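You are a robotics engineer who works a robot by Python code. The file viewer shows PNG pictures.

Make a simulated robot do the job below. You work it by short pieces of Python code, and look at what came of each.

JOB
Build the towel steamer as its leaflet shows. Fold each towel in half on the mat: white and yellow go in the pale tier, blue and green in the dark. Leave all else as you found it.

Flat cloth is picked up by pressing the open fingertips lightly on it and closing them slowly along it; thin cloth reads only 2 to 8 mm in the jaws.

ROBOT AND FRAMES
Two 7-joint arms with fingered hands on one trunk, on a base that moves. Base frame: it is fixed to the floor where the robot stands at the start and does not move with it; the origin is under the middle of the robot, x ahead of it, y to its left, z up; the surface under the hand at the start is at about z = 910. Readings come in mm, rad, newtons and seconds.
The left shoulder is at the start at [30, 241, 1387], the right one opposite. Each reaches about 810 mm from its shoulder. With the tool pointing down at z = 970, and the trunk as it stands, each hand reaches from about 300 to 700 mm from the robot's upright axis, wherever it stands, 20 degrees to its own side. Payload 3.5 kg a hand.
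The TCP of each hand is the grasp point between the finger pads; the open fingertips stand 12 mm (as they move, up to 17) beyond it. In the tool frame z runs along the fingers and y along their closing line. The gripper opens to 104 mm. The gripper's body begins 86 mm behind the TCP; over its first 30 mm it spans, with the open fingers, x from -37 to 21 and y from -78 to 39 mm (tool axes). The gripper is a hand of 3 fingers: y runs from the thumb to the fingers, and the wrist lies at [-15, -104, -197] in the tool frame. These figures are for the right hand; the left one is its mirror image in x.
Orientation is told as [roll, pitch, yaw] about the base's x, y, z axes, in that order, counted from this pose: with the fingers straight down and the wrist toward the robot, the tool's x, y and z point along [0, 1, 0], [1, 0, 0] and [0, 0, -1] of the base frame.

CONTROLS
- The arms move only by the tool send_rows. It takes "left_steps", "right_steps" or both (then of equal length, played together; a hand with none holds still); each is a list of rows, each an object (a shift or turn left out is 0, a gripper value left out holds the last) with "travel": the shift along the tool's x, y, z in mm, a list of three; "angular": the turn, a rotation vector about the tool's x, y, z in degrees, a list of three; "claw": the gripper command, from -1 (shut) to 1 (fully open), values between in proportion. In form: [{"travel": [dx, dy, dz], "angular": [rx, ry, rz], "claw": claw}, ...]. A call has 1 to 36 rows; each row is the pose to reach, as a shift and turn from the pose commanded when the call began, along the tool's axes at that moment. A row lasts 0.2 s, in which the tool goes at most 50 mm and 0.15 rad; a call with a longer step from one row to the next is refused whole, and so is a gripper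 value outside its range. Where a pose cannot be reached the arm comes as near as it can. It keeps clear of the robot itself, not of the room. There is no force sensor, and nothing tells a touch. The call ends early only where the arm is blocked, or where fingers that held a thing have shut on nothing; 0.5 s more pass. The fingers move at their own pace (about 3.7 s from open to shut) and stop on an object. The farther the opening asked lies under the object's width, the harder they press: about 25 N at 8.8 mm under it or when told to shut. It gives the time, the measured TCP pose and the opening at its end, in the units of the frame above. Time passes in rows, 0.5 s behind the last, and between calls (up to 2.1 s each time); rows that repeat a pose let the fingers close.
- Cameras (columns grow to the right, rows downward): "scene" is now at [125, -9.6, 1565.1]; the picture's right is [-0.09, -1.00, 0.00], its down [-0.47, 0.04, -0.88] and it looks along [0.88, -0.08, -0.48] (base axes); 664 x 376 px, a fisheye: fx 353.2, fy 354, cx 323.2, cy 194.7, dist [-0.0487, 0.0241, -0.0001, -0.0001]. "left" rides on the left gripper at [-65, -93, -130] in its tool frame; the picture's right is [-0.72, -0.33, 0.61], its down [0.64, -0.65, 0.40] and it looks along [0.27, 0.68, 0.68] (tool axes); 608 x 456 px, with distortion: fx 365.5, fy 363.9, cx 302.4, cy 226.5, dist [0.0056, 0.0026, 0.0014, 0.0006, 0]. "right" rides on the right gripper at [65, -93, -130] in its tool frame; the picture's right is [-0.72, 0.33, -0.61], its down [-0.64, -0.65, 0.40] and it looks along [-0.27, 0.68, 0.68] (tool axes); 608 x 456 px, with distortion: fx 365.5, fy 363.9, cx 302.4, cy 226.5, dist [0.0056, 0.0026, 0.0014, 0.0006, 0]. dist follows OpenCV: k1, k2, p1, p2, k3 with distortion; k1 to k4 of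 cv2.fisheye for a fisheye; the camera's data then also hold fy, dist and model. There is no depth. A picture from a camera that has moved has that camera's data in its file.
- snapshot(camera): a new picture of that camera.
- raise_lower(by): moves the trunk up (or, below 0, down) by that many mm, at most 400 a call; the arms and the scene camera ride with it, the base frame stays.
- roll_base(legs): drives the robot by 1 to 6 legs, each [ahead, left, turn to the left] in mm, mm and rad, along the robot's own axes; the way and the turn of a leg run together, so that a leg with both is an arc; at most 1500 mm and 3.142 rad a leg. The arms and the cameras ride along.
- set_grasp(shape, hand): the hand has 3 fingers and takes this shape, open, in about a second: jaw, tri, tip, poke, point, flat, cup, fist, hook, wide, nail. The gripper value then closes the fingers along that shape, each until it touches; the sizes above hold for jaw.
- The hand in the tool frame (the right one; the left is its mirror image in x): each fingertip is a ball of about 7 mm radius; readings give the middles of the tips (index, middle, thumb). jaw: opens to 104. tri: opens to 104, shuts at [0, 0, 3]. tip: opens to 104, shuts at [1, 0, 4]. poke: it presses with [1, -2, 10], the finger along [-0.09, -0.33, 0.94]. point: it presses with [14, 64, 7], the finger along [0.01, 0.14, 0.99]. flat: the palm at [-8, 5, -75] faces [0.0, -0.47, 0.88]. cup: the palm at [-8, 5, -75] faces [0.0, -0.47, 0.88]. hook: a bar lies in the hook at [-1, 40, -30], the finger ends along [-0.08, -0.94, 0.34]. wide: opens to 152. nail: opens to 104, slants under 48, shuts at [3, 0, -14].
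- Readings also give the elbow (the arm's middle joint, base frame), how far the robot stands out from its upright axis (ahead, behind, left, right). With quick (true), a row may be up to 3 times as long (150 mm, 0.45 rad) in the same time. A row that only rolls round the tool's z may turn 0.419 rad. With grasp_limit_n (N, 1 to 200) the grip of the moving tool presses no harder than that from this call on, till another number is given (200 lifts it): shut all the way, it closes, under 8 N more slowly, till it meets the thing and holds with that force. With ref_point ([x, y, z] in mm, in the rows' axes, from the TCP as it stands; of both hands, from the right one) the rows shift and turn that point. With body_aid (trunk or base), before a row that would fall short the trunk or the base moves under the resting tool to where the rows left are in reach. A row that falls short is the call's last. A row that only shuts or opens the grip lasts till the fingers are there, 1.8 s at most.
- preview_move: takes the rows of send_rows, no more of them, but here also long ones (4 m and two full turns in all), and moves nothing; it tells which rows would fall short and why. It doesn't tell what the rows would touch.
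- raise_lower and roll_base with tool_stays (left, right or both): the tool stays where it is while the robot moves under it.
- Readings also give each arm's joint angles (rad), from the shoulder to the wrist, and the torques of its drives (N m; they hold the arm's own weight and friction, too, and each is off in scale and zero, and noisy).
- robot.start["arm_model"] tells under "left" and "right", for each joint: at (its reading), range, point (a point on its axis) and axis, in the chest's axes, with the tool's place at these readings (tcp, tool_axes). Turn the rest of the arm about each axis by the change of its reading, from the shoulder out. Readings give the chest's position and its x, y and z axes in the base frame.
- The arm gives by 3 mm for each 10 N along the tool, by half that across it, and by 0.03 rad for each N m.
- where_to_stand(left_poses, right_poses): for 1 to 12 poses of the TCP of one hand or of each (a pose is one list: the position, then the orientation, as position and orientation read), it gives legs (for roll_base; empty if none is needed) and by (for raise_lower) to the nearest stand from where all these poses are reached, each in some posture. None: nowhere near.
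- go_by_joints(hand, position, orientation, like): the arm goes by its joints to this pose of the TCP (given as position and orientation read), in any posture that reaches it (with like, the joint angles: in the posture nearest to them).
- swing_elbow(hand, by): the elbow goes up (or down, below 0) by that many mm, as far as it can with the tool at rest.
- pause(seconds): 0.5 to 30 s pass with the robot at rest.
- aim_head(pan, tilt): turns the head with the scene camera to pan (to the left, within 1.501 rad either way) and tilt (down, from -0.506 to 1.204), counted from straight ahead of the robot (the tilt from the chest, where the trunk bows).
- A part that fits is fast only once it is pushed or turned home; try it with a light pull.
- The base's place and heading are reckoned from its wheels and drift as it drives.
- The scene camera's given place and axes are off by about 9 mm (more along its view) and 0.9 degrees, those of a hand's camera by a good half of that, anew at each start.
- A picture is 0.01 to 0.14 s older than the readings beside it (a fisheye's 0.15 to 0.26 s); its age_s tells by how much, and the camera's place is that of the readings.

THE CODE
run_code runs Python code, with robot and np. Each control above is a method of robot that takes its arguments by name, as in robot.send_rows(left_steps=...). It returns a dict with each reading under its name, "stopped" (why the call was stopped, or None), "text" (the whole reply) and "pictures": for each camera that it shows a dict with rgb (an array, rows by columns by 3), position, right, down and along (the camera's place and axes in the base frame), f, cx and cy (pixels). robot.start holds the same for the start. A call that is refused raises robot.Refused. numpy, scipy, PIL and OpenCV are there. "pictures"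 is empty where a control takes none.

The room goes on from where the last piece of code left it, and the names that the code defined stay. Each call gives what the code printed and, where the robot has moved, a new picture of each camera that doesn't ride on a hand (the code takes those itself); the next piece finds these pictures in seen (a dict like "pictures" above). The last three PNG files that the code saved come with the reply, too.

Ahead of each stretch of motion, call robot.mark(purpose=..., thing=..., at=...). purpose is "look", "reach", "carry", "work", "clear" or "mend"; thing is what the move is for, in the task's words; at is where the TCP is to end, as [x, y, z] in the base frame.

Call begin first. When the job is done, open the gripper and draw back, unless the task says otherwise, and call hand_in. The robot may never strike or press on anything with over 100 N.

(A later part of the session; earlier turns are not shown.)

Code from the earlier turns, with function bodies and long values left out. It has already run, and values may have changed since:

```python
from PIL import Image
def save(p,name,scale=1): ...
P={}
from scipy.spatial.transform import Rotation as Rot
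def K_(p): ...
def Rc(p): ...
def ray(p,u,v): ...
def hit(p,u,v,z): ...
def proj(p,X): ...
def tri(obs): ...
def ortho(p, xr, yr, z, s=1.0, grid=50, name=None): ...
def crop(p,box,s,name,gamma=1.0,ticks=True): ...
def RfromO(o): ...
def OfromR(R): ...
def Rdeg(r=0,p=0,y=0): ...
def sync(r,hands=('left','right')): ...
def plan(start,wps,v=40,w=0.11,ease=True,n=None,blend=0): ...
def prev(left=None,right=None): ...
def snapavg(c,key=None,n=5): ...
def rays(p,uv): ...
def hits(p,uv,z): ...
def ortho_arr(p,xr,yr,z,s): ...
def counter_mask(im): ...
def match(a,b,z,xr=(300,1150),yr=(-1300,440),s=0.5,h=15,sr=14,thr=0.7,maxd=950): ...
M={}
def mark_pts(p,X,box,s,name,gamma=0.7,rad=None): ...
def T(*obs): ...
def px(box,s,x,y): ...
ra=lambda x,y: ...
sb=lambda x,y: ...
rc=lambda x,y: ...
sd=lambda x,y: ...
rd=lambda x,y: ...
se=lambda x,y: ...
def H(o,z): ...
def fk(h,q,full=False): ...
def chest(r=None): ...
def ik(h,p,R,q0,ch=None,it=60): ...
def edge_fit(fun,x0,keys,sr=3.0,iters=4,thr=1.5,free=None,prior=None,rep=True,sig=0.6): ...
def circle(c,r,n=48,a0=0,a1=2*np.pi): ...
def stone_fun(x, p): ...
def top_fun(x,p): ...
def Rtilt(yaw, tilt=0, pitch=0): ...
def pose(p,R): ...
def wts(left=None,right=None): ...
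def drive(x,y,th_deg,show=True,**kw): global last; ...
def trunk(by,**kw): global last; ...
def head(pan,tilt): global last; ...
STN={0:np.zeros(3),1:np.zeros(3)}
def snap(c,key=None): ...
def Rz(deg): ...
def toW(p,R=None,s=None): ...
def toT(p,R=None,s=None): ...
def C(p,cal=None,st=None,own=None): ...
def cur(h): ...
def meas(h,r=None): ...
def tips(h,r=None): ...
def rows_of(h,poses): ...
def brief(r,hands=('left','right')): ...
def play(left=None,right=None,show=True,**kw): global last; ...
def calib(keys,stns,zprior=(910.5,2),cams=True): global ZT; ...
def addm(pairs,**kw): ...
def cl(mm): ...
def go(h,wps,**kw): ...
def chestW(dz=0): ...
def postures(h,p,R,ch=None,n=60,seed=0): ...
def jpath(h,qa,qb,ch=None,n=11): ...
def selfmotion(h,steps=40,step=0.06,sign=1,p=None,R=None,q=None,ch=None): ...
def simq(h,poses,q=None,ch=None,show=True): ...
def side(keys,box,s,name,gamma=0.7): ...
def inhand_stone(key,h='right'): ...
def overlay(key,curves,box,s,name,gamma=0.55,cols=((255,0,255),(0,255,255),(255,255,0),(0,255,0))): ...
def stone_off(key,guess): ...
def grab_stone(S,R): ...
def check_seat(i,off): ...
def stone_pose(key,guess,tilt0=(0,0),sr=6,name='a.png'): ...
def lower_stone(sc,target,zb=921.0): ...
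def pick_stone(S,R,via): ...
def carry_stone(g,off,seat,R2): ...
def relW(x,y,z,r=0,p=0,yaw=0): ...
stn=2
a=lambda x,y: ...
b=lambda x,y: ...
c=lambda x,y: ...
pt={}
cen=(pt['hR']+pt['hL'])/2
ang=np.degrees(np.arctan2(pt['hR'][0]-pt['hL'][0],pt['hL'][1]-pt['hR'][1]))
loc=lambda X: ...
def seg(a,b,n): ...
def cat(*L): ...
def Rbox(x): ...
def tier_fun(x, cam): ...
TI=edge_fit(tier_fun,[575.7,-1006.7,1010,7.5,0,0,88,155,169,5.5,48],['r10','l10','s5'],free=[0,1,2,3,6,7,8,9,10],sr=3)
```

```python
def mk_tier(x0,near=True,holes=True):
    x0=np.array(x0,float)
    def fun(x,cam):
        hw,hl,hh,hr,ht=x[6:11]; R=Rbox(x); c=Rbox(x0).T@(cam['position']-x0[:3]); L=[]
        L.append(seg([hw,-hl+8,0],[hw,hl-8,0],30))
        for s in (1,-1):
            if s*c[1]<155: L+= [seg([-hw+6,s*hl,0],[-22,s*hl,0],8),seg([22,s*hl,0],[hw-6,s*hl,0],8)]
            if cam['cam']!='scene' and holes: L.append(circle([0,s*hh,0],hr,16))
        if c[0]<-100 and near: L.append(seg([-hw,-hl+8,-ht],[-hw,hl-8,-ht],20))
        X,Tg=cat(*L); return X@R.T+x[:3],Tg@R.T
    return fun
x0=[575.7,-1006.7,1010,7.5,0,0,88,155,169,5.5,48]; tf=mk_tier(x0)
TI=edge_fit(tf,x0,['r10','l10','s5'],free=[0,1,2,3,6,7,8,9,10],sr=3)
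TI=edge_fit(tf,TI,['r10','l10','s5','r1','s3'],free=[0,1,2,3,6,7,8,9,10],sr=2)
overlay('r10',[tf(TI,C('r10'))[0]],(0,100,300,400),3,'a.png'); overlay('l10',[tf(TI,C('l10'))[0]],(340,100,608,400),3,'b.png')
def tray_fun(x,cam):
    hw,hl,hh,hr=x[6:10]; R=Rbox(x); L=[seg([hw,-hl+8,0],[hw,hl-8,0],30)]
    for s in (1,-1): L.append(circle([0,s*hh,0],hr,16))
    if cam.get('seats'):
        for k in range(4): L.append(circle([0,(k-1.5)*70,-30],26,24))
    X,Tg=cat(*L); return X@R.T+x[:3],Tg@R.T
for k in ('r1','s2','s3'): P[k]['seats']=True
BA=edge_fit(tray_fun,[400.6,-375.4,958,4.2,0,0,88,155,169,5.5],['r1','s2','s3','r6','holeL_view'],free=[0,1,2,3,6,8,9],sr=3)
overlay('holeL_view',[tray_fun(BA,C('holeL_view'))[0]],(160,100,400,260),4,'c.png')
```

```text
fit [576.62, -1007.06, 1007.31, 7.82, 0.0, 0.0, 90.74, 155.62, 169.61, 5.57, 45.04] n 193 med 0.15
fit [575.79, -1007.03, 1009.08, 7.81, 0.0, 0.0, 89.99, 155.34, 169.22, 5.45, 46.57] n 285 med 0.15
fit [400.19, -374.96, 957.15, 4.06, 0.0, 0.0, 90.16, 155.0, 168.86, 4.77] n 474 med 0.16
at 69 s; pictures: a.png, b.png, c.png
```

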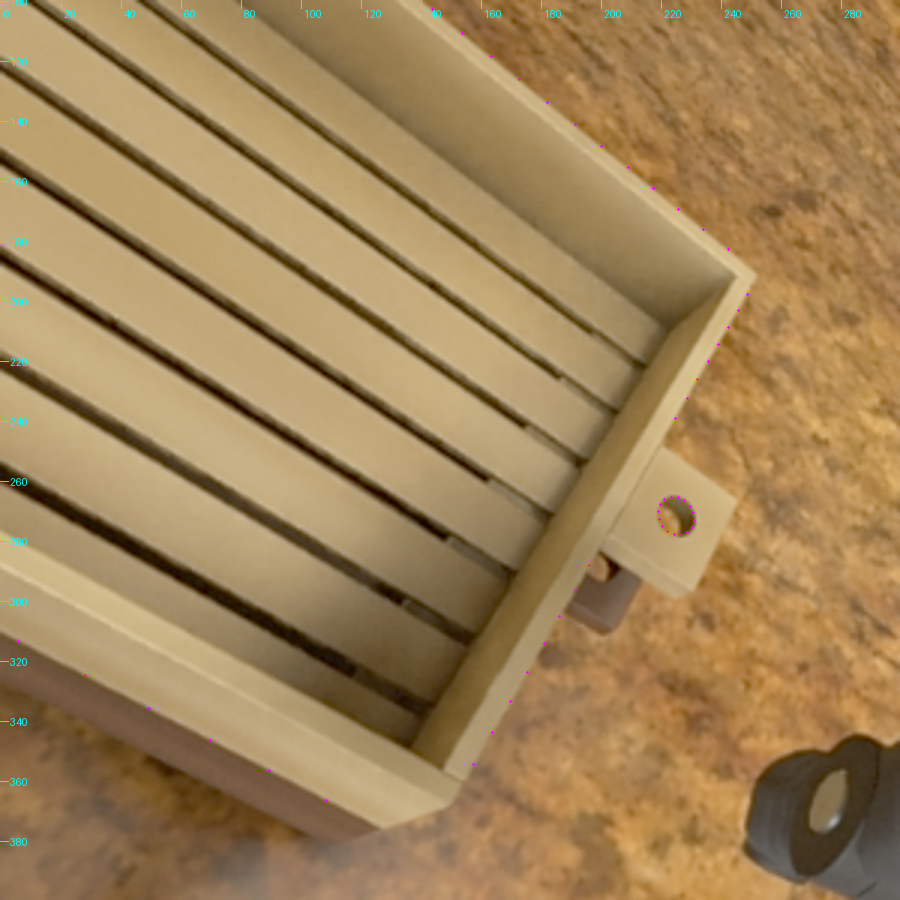

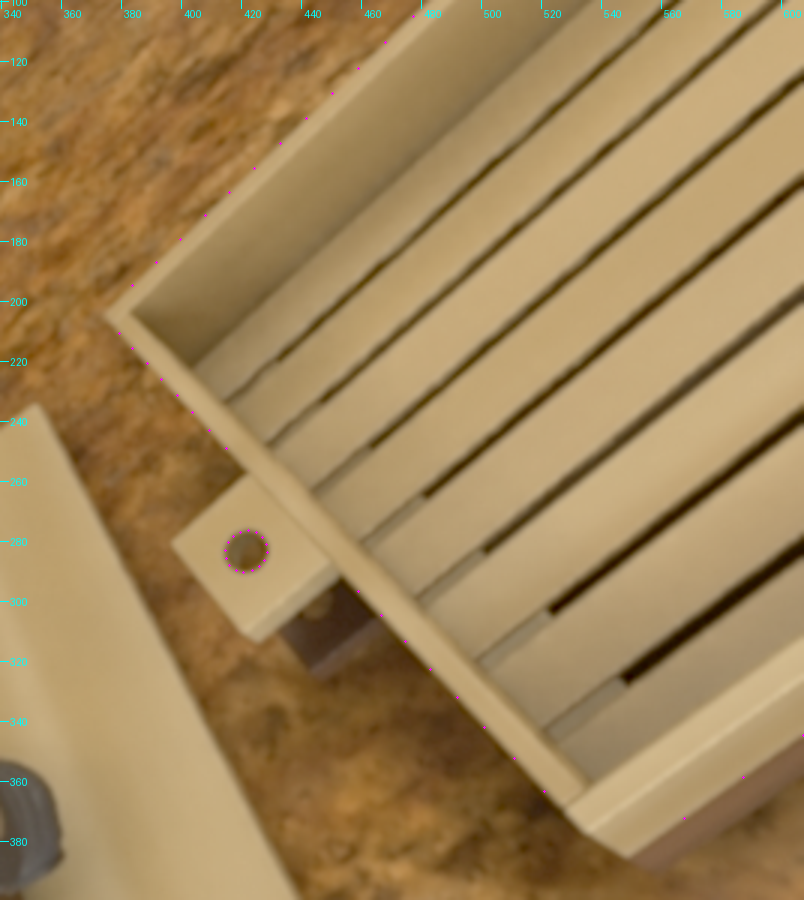

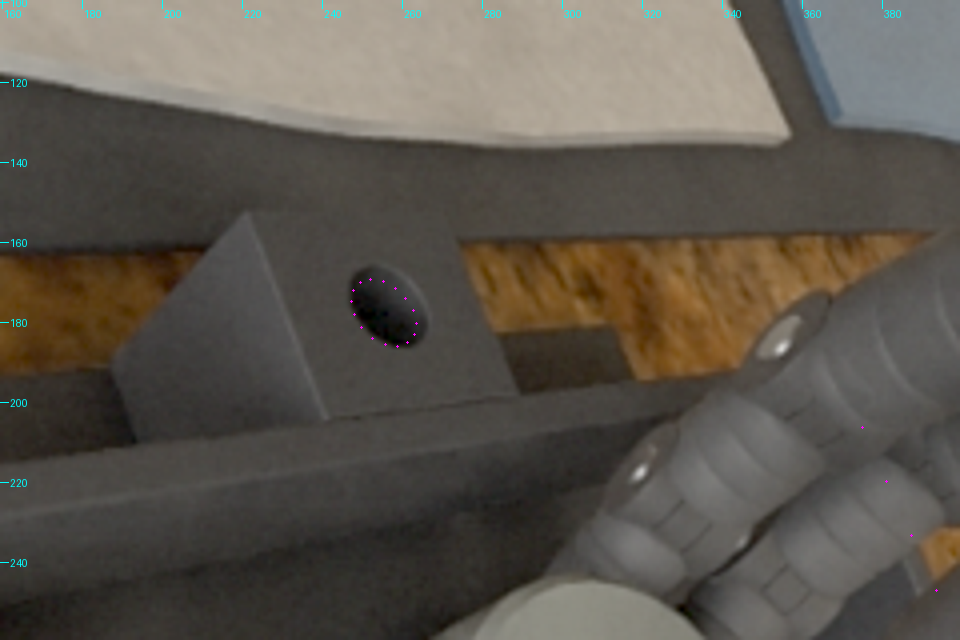

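```python
def lug_poses(x,d=170.5,dz=-4.5):
    Q=Rz(x[3]); R=Rdeg(0,0,x[3])
    return {'left':(np.array(x[:3])+Q@[0,d,dz],R),'right':(np.array(x[:3])+Q@[0,-d,dz],R)}
def both(wl,wr,**kw):
    n=max(len(go('left',wl,**kw)),len(go('right',wr,**kw)))
    return go('left',wl,n=n,**kw),go('right',wr,n=n,**kw)
def ok(left=None,right=None):
    D={h:list(q) for h,q in (('left',left),('right',right)) if q}; N=max(len(q) for q in D.values())
    for h in D: D[h]+=[D[h][-1]]*(N-len(D[h]))
    idx=np.unique(np.round(np.linspace(0,N-1,min(N,36))).astype(int))
    r=robot.preview_move(**{h+'_steps':rows_of(h,[q[i] for i in idx]) for h,q in D.items()})
    if 'every row is in reach' not in r['text']: raise Exception(r['text'])
    return True
def mk(purpose,thing,at): robot.mark(purpose=purpose,thing=thing,at=[round(float(v),1) for v in toT(at)])
G=lug_poses(TI)
mk('reach','pale tier',G['right'][0])
ql,qr=both([(G['left'][0]+[0,0,45],G['left'][1],cl(56)),(G['left'][0],None)],[(G['right'][0]+[0,0,45],G['right'][1],cl(56)),(G['right'][0],None)],v=30,blend=0.6)
ok(ql,qr); r=play(ql,qr)
snapavg('right','r11',3); snapavg('left','l11',3)
def pair(kl,kr,name,s=3,bl=(230,170,450,400),br=(160,170,380,400),gamma=0.6):
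    A=crop(P[kl],bl,s,None,gamma); B=crop(P[kr],br,s,None,gamma); W=Image.new('RGB',(A.width+B.width,max(A.height,B.height))); W.paste(A,(0,0)); W.paste(B,(A.width,0)); W.save(name)
pair('l11','r11','a.png')
x=edge_fit(mk_tier(TI,near=False),TI,['r10','l10','r11','l11'],free=[0,1,2,3],sr=3)
for h in ('left','right'): print((tips(h)-x[:3])@Rbox(x))
```

```text
t 70.6 stopped: None
  left W [ 552.93 -839.65 1004.7 ] [ 0.2 -0.2  7.8] open 56.0 elbow [217.0, -689.0, 1160.0] q [0.473, 0.326, -0.674, 1.66, 0.094, -1.333, 0.761]
  right W [  599.07 -1177.17  1004.7 ] [-0.1  0.   7.6] open 57.0 elbow [333.0, -1413.0, 1288.0] q [1.07, 0.684, -1.517, 1.569, 0.555, -0.937, 1.134]
fit [575.8, -1007.25, 1008.9, 7.75, 0.0, 0.0, 89.99, 155.34, 169.22, 5.45, 46.57] n 188 med 0.31
[[ 35.36 163.27  -8.31]
 [ 34.85 180.57  -7.76]
 [-36.05 169.55  -6.6 ]]
[[  35.54 -166.22   -8.01]
 [  35.3  -182.92   -8.17]
 [ -35.97 -171.42   -7.5 ]]
at 71 s; pictures: scene, a.png
```

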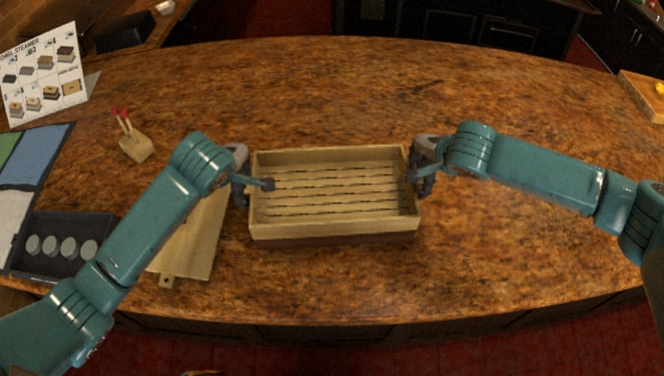

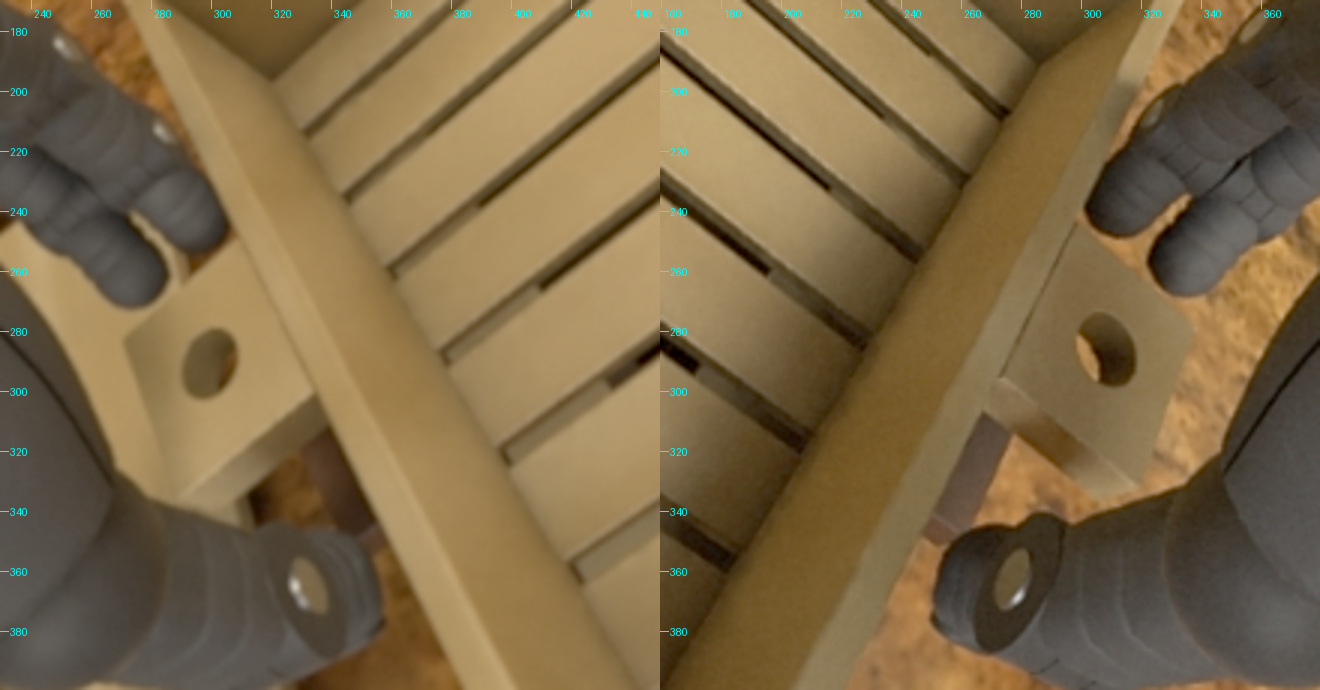

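```python
gl,gr=cur('left'),cur('right'); Q=Rz(TI[3]); gr=(gr[0]+Q@[0,1.3,0],gr[1],gr[2])
r=play([(gl[0],gl[1],cl(18))]*3,[(gr[0],gr[1],cl(18))]*3,grasp_limit_n=18); print(r['left_fingertips'],r['right_fingertips'])
snapavg('right','r12',3); snapavg('left','l12',3)
def objmove(x0,x1s,claws=None,**kw):
    """move both hands rigidly with an object frame: x=(cx,cy,z,ang)"""
    p0=np.array(x0[:3],float); path=plan((p0,Rz(x0[3]),0),[(np.array(x[:3],float),Rz(x[3])) for x in x1s],**kw); out=[]
    for h in ('left','right'):
        p,R,c=cur(h); lp=Rz(-x0[3])@(p-p0); lR=Rz(-x0[3])@R
        out.append([(a+Q@lp,Q@lR,c) for a,Q,_ in path])
    return out
x=TI[:4].copy(); mk('carry','pale tier',cur('right')[0]+[0,0,30])
ql,qr=objmove(x,[x+[0,0,25,0]],v=8); r=play(ql,qr); xo=x+[0,0,25,0]
snapavg('right','r13',3); snapavg('left','l13',3); pair('l12','r12','a.png'); pair('l13','r13','b.png')
```

```text
t 71.7 stopped: None
  left W [ 552.93 -839.35 1004.3 ] [ 0.2 -0.1  7.8] open 29.8 elbow [217.0, -689.0, 1160.0] q [0.473, 0.326, -0.674, 1.66, 0.094, -1.335, 0.759]
  right W [  598.97 -1175.97  1003.9 ] [-0.2  0.   7.6] open 28.5 elbow [333.0, -1412.0, 1287.0] q [1.068, 0.681, -1.517, 1.567, 0.552, -0.939, 1.136]
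[[-5.8, 19.9, 4.3], [11.2, 19.8, 2.3], [-1.0, -22.5, 1.8]] [[6.0, 19.1, 3.7], [-11.6, 19.6, 3.9], [0.7, -22.8, 3.1]]
t 73.2 stopped: None
  left W [ 552.63 -839.05 1029.4 ] [ 0.2 -0.1  7.8] open 26.6 elbow [222.0, -687.0, 1164.0] q [0.496, 0.332, -0.656, 1.719, 0.117, -1.41, 0.745]
  right W [  599.17 -1175.58  1029.4 ] [-0.1 -0.1  7.6] open 25.9 elbow [335.0, -1418.0, 1298.0] q [1.103, 0.705, -1.496, 1.628, 0.592, -0.993, 1.117]
at 73 s; pictures: scene, a.png, b.png
```

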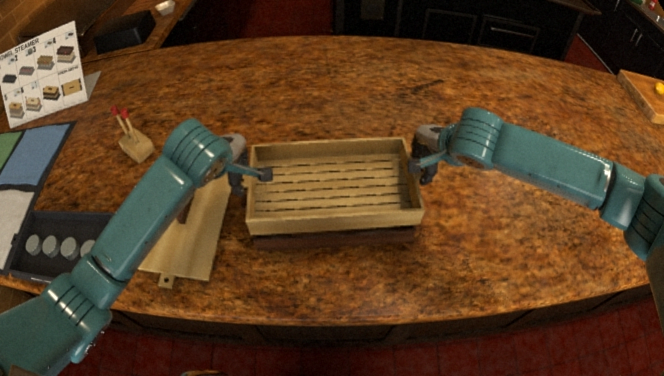

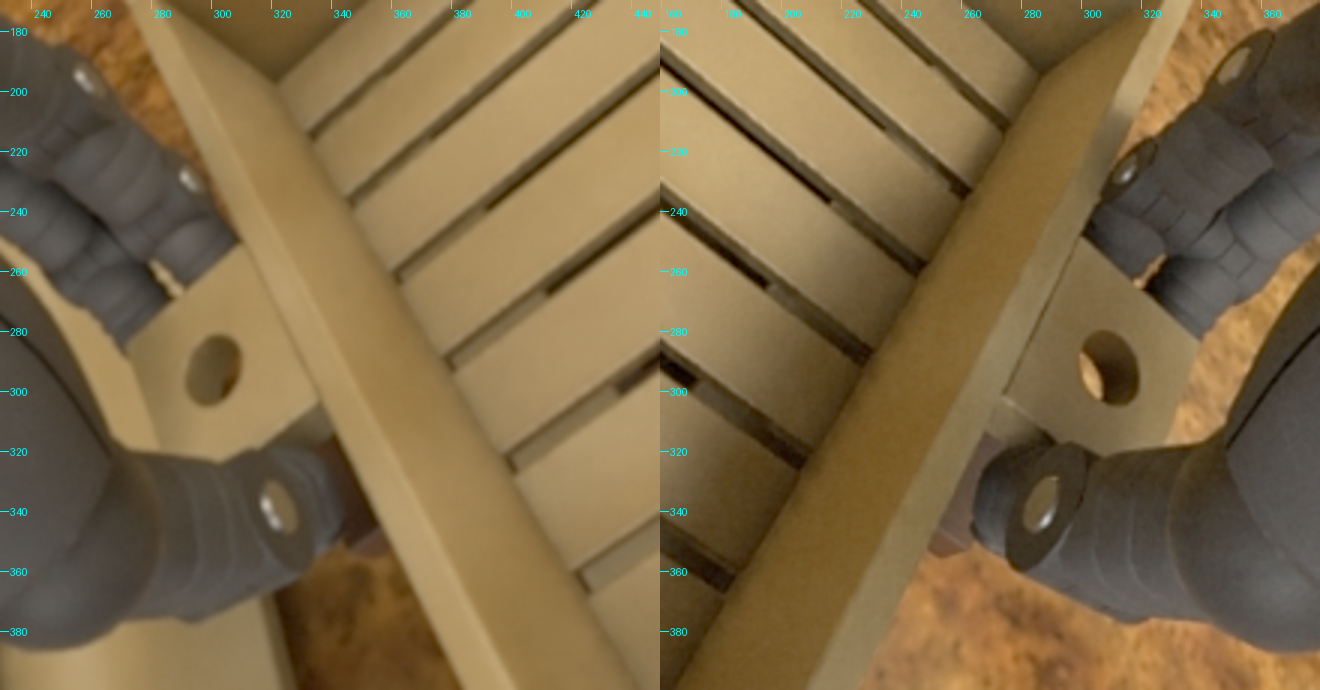

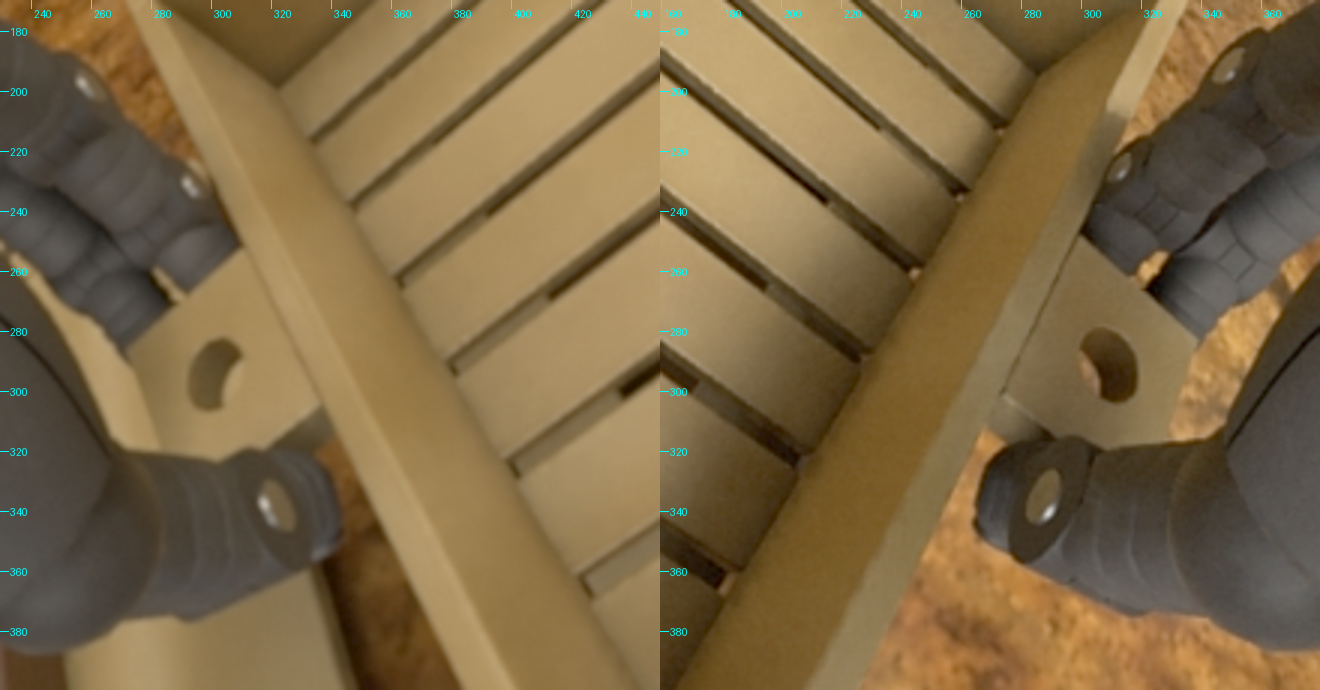

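```python
pw,Rw=relW(405,0,1062); hd=np.degrees(OfromR(Rw))[2]
x1=np.r_[pw,hd]; mk('carry','pale tier to the base',[412,-545,1000])
ql,qr=objmove(xo,[xo+[0,0,20,0],x1],v=28,blend=0.7); ok(ql,qr); r=play(ql,qr)
def driveW(x,y,th,**kw):
    global stn
    t=toT([x,y,0]); r=drive(t[0],t[1],th-STN[stn][2],**kw); new=max(STN)+1; STN[new]=STN[stn].copy(); stn=new; return r
r=driveW(10,-403,4.1)
REF=['s2','s3','s4','s5','r1','r2']
def localize(key,refs=None,extra=()):
    refs=refs or REF
    for it in range(2):
        addm([(key,k) for k in refs],sr=16 if it==0 else 8,maxd=1000)
        for k in extra: addm([(k,key)]+[(k,j) for j in refs[:3]],sr=10)
        import io,contextlib
        with contextlib.redirect_stdout(io.StringIO()) as f: calib([key]+list(extra),[stn],cams=False)
    print(f.getvalue().strip())
save(snapavg('scene','s6',4),'a.png',2); snapavg('right','r14',3); snapavg('left','l14',3)
localize('s6')
pair('l14','r14','b.png',1.2,(0,0,608,456),(0,0,608,456))
```

```text
t 75.0 stopped: None
  left W [ 455.93 -827.31 1057.9 ] [ 0.1 -0.2  3.4] open 26.6 elbow [162.0, -638.0, 1157.0] q [0.297, 0.517, -0.628, 2.173, 0.157, -1.564, 0.775]
  right W [  476.07 -1166.42  1057.6 ] [0.  0.1 3.5] open 25.9 elbow [304.0, -1455.0, 1297.0] q [1.038, 0.855, -1.527, 2.175, 0.417, -1.351, 1.445]
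t 78.6 stopped: None
  left W [ 397.63 -214.28 1057.8 ] [ 0.2 -0.2  3.9] open 26.2 elbow [102.0, -27.0, 1157.0] q [0.298, 0.517, -0.63, 2.173, 0.159, -1.564, 0.773]
  right W [ 420.76 -552.59 1057.  ] [0.  0.2 4.1] open 26.9 elbow [251.0, -842.0, 1297.0] q [1.038, 0.853, -1.527, 2.171, 0.419, -1.349, 1.442]
  base [4.8, -411.6, 0.07] chest [12.5, -409.4, 1411.7]
s6-s2 n=199 0.03; s6-s3 n=205 0.03; s6-s4 n=120 0.03; s6-s5 n=208 0.03; s6-r1 n=122 0.03; s6-r2 n=103 0.05; 
stn {3: [1.49, 3.68, 0.31]} own {'s6': [-0.0, -0.18, -0.26, -0.04, -0.02, 0.02]}
at 79 s; pictures: scene, a.png, b.png
```

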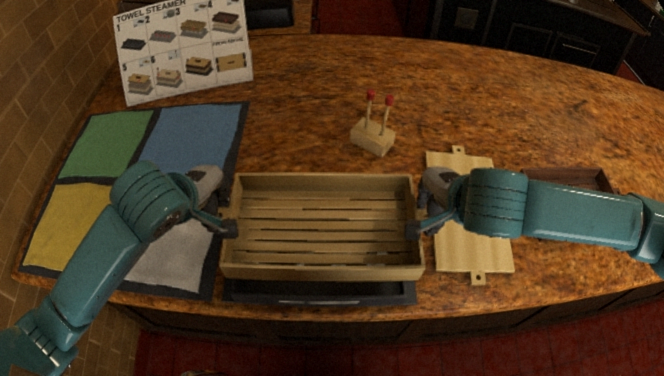

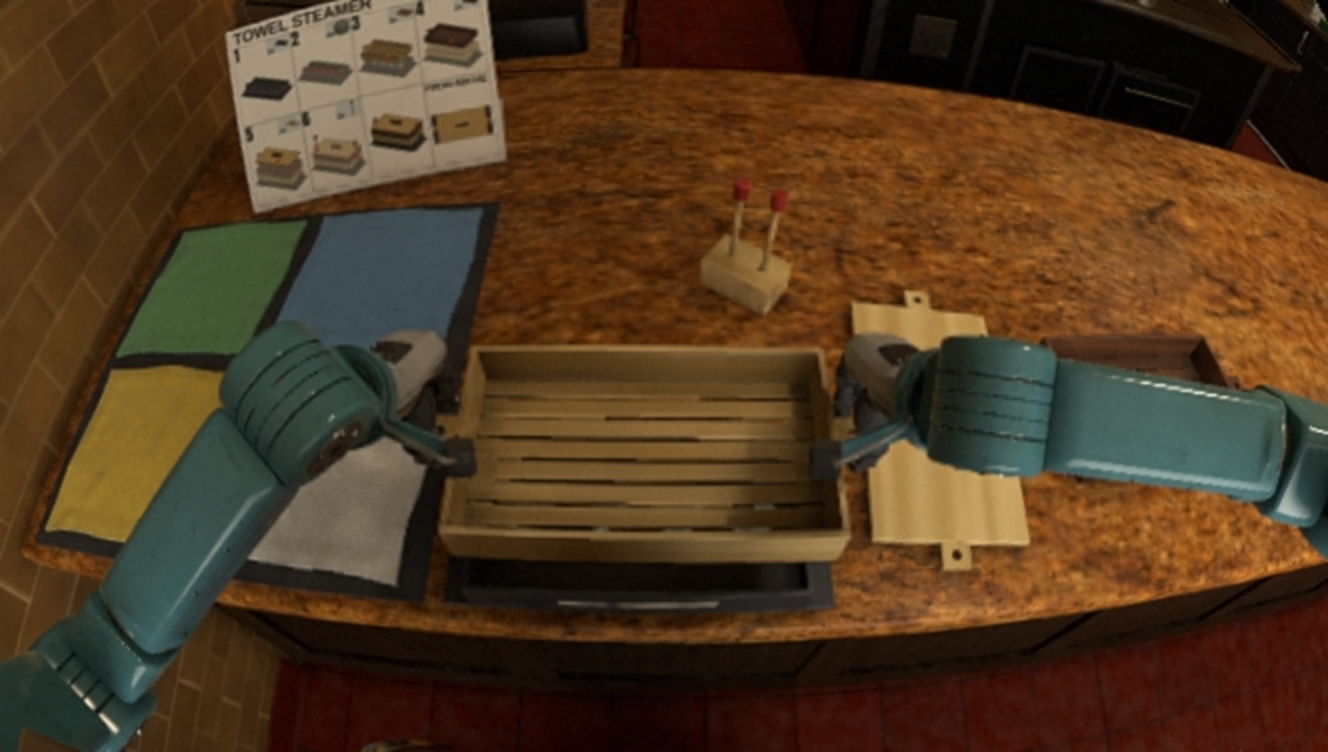

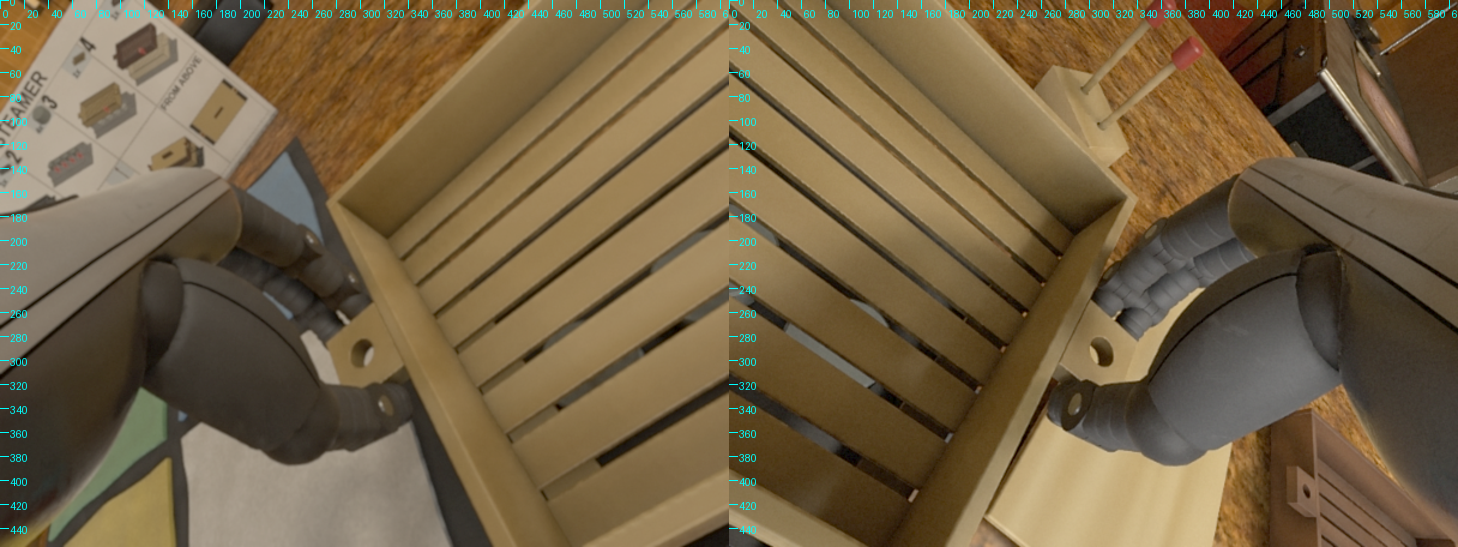

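```python
def held_fun(x,cam):
    R=Rbox(x); hw,hl,hh,hr=90,155,169,5.5; L=[]
    if cam['cam']=='scene':
        L+=[seg([hw,-hl+8,0],[hw,hl-8,0],30),seg([-hw,-hl+8,-46],[-hw,hl-8,-46],20)]
        for s in (1,-1): L+=[seg([-hw+6,s*hl,0],[-50,s*hl,0],5),seg([55,s*hl,0],[hw-6,s*hl,0],5)]
    else:
        s=1 if cam['cam']=='left' else -1
        L+=[seg([hw,0,0],[hw,s*(hl-5),0],20),circle([0,s*hh,0],hr,20),seg([-hw+10,s*hl,0],[-45,s*hl,0],8),seg([50,s*hl,0],[hw-4,s*hl,0],8),seg([-hw+10,s*(hl-6),0],[hw-10,s*(hl-6),0],20)]
    X,Tg=cat(*L); return X@R.T+x[:3],Tg@R.T
def held_guess():
    a,b=meas('left')[0],meas('right')[0]; c=(a+b)/2+[0,0,4.5]
    return [c[0],c[1],c[2],np.degrees(np.arctan2(b[0]-a[0],a[1]-b[1])),0,0]
def fit_held(keys):
    x=edge_fit(held_fun,held_guess(),keys,sr=5,iters=5,prior=[5,5,2,3,2,3]); print('guess',np.round(held_guess(),2)); return x
X=fit_held(['l14','r14','s6']); X2=fit_held(['l14','r14'])
def basefront(x,cam):
    R=Rbox(x); X,Tg=cat(seg([-90,-180,-47.3],[-90,180,-47.3],30),seg([-90,183,-44],[-40,183,-44],8),seg([-90,-183,-44],[-40,-183,-44],8),seg([-84,-145,0],[-84,145,0],20)); return X@R.T+x[:3],Tg@R.T
overlay('s6',[held_fun(X,C('s6'))[0],basefront(BA,C('s6'))[0]],(205,160,440,320),5.5,'a.png')
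overlay('l14',[held_fun(X,C('l14'))[0]],(250,0,500,456),2.5,'b.png');overlay('r14',[held_fun(X,C('r14'))[0]],(100,0,360,456),2.5,'c.png')
```

```text
fit [409.85, -380.17, 1062.94, 4.28, 0.18, 0.69] n 194 med 0.25
guess [ 412.98 -379.48 1061.9     4.25    0.      0.  ]
fit [409.71, -380.17, 1062.97, 4.27, 0.17, 0.68] n 130 med 0.24
guess [ 412.98 -379.48 1061.9     4.25    0.      0.  ]
at 79 s; pictures: a.png, b.png, c.png
```

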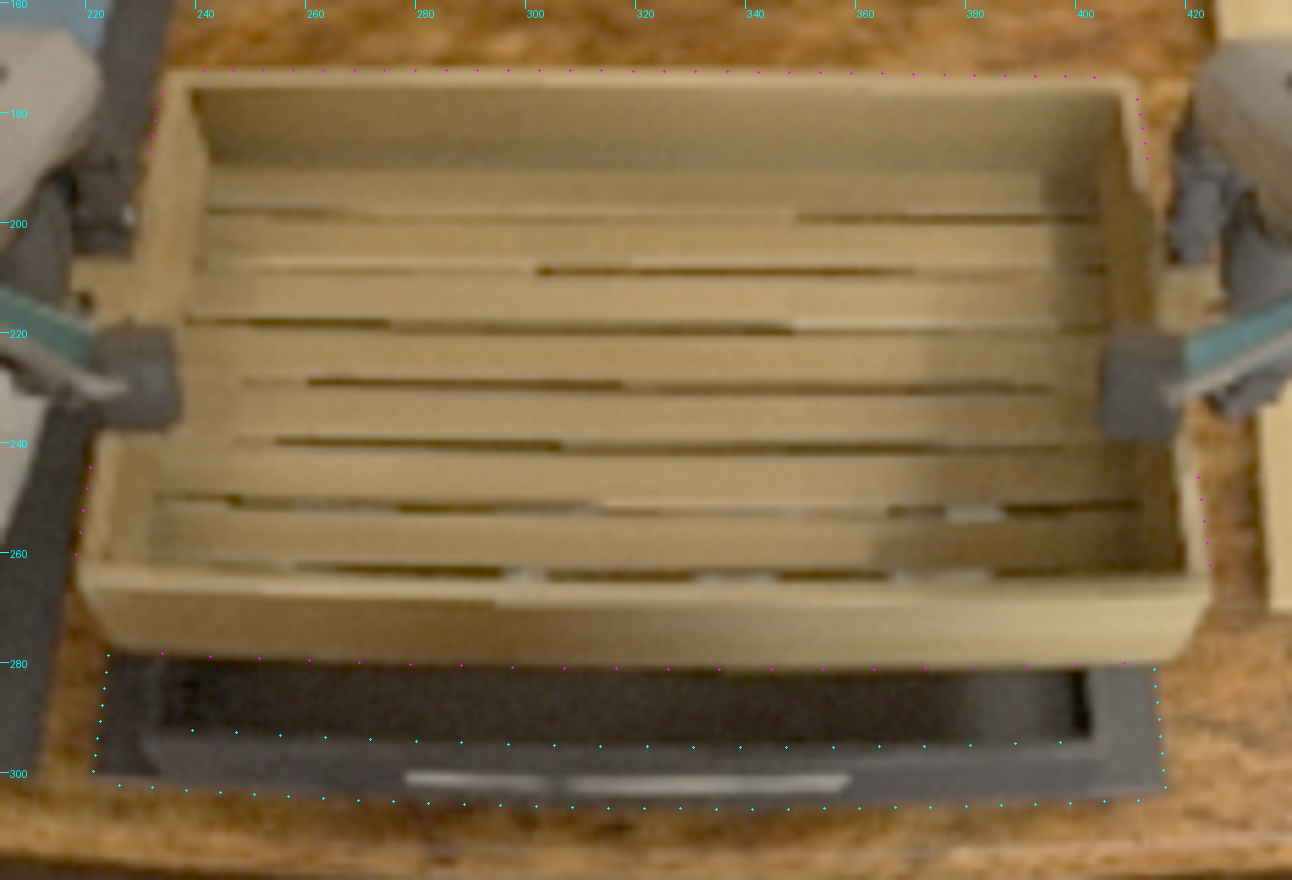

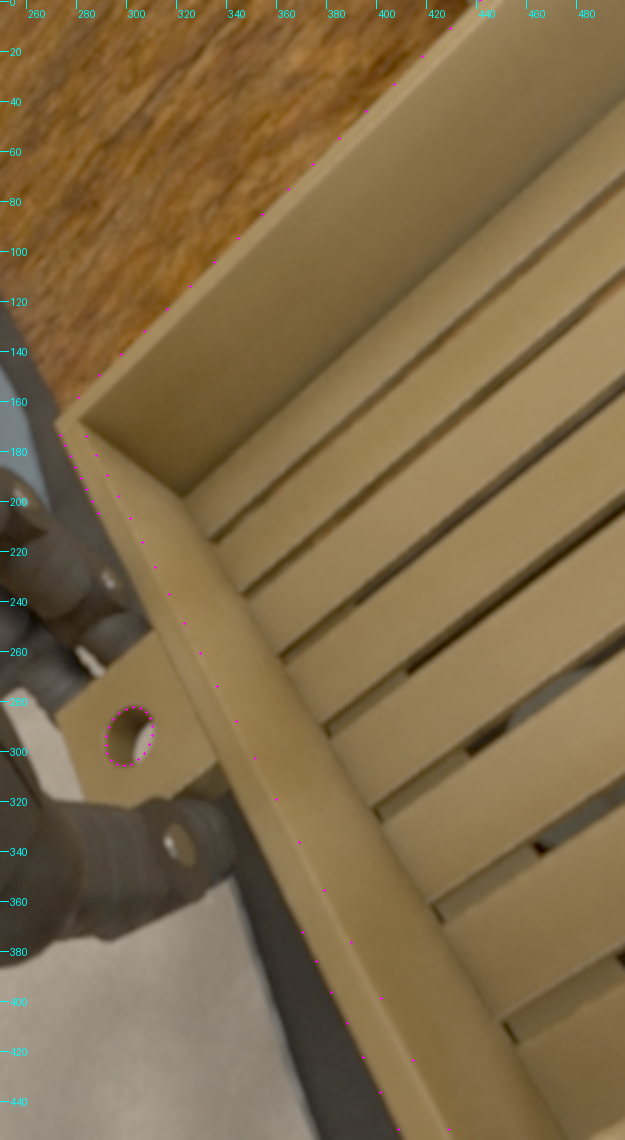

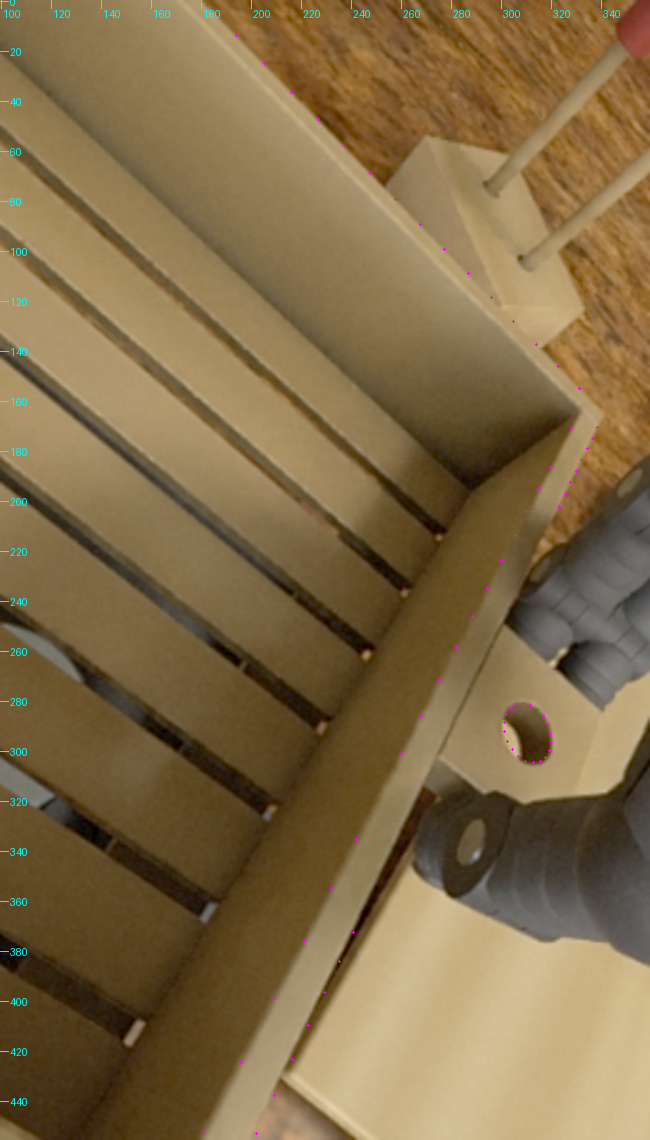

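```python
edge_fit(basefront,BA[:6],['s6'],free=[0,1,3],sr=2)
tgt=np.array([400.9,-374.9,1014,4.08])
ql,qr=objmove(X[:4],[tgt+[0,0,12,0],tgt],v=14,blend=0.6); r=play(ql,qr)
snapavg('scene','s7',4); snapavg('right','r15',3); snapavg('left','l15',3)
X=fit_held(['l15','r15','s7'])
overlay('s7',[held_fun(X,C('s7'))[0],basefront(BA,C('s7'))[0]],(205,170,440,320),5.5,'a.png')
```

```text
fit [400.33, -375.06, 957.15, 4.17, 0.0, 0.0] n 54 med 0.26
t 80.1 stopped: None
  left W [ 392.19 -204.23 1009.1 ] [ 0.1 -0.2  4.2] open 26.2 elbow [76.0, -23.0, 1151.0] q [0.201, 0.536, -0.649, 2.091, 0.091, -1.4, 0.794]
  right W [ 415.91 -542.21 1007.8 ] [-0.   0.2  4.3] open 24.3 elbow [243.0, -832.0, 1271.0] q [0.932, 0.808, -1.566, 2.086, 0.283, -1.29, 1.487]
fit [401.1, -374.01, 1013.71, 4.16, 0.42, 0.85] n 200 med 0.25
guess [ 404.05 -373.22 1012.95    4.01    0.      0.  ]
at 80 s; pictures: scene, a.png
```

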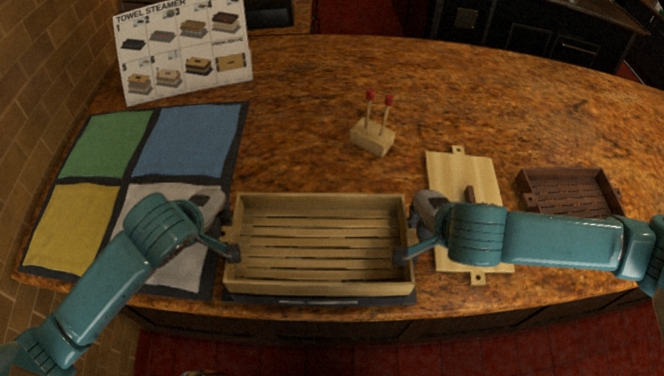

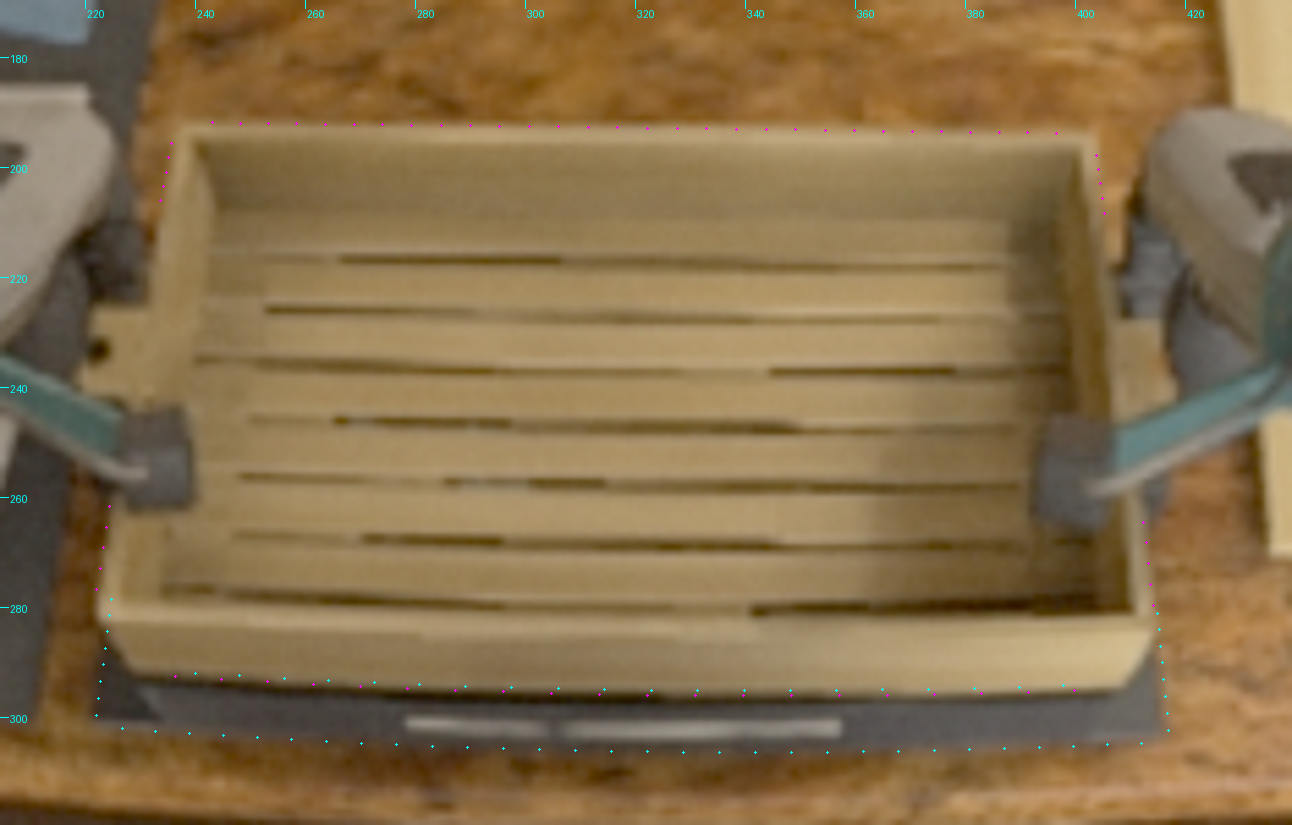

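```python
ql,qr=objmove(X[:4],[X[:4]+[0,-1.2,-2,-0.05],X[:4]+[0,-1.2,-11,-0.05]],v=4); r=play(ql,qr)
snapavg('scene','s8',4); snapavg('right','r16',3); snapavg('left','l16',3)
X=fit_held(['l16','r16','s8'])
overlay('s8',[held_fun(X,C('s8'))[0],basefront(BA,C('s8'))[0]],(205,170,440,320),5.5,'a.png')
```

```text
t 81.3 stopped: None
  left W [ 391.3  -204.54  999.4 ] [ 0.2 -0.2  4.2] open 26.2 elbow [72.0, -25.0, 1150.0] q [0.188, 0.531, -0.656, 2.066, 0.072, -1.37, 0.799]
  right W [ 415.31 -542.32  999.  ] [0.1 0.1 4.4] open 24.3 elbow [242.0, -831.0, 1267.0] q [0.913, 0.803, -1.571, 2.065, 0.26, -1.269, 1.492]
fit [400.0, -373.97, 1004.69, 4.23, 0.21, 0.22] n 192 med 0.27
guess [ 403.3  -373.43 1003.7     4.07    0.      0.  ]
at 81 s; pictures: scene, a.png
```

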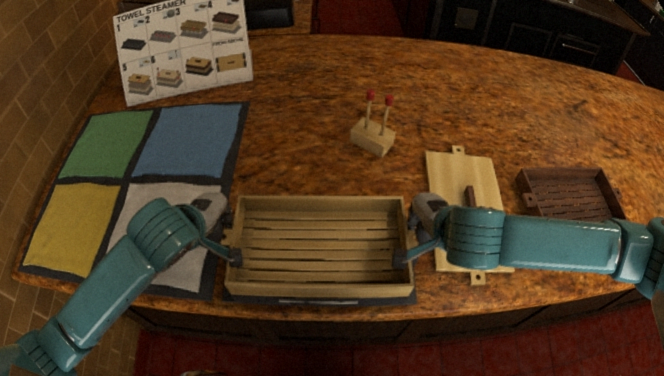

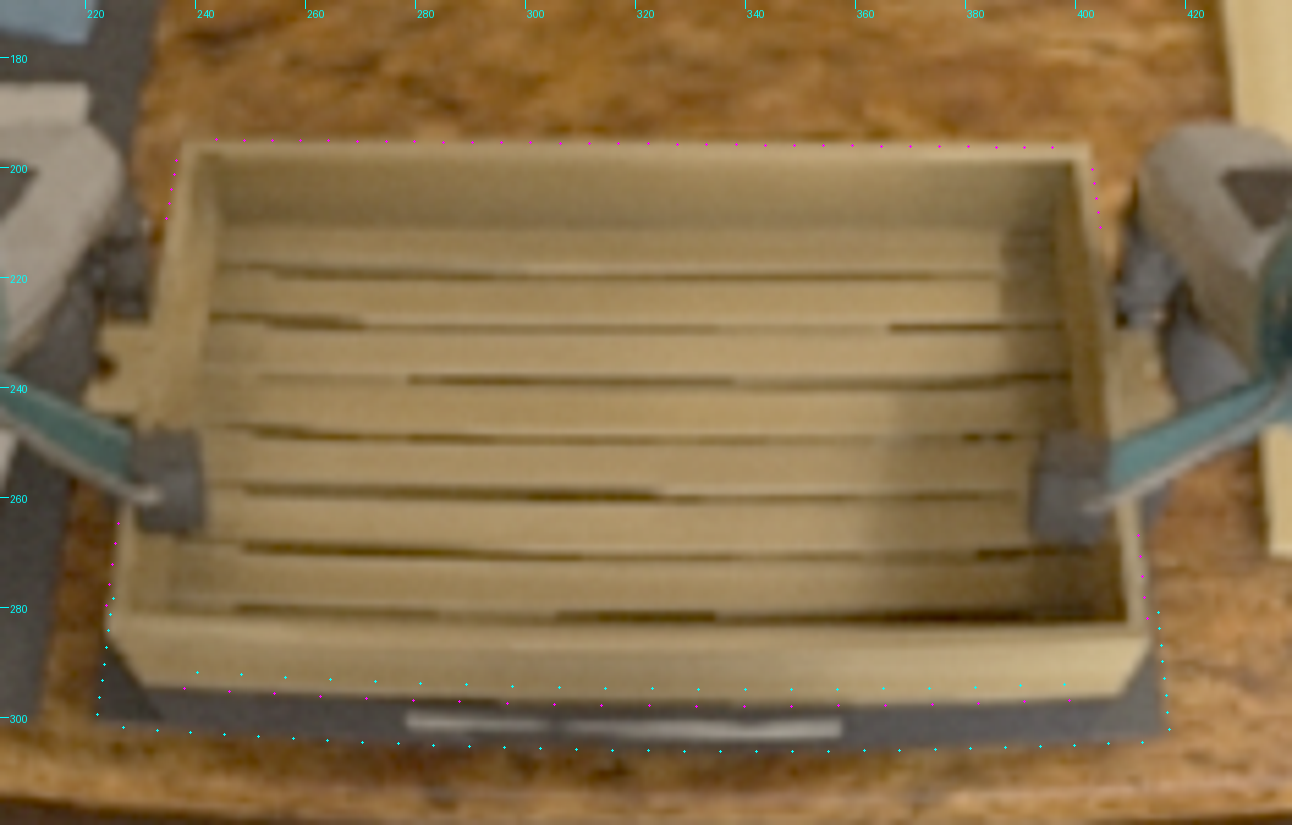

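```python
ortho(C('s4'),(240,900),(-200,460),915,1.6,name='a.png')
crop(P['h'],(150,0,400,170),5,'b.png',0.7)
print(P['h'] is P['holeL_view'])
```

```text
True
at 81 s; pictures: a.png, b.png
```

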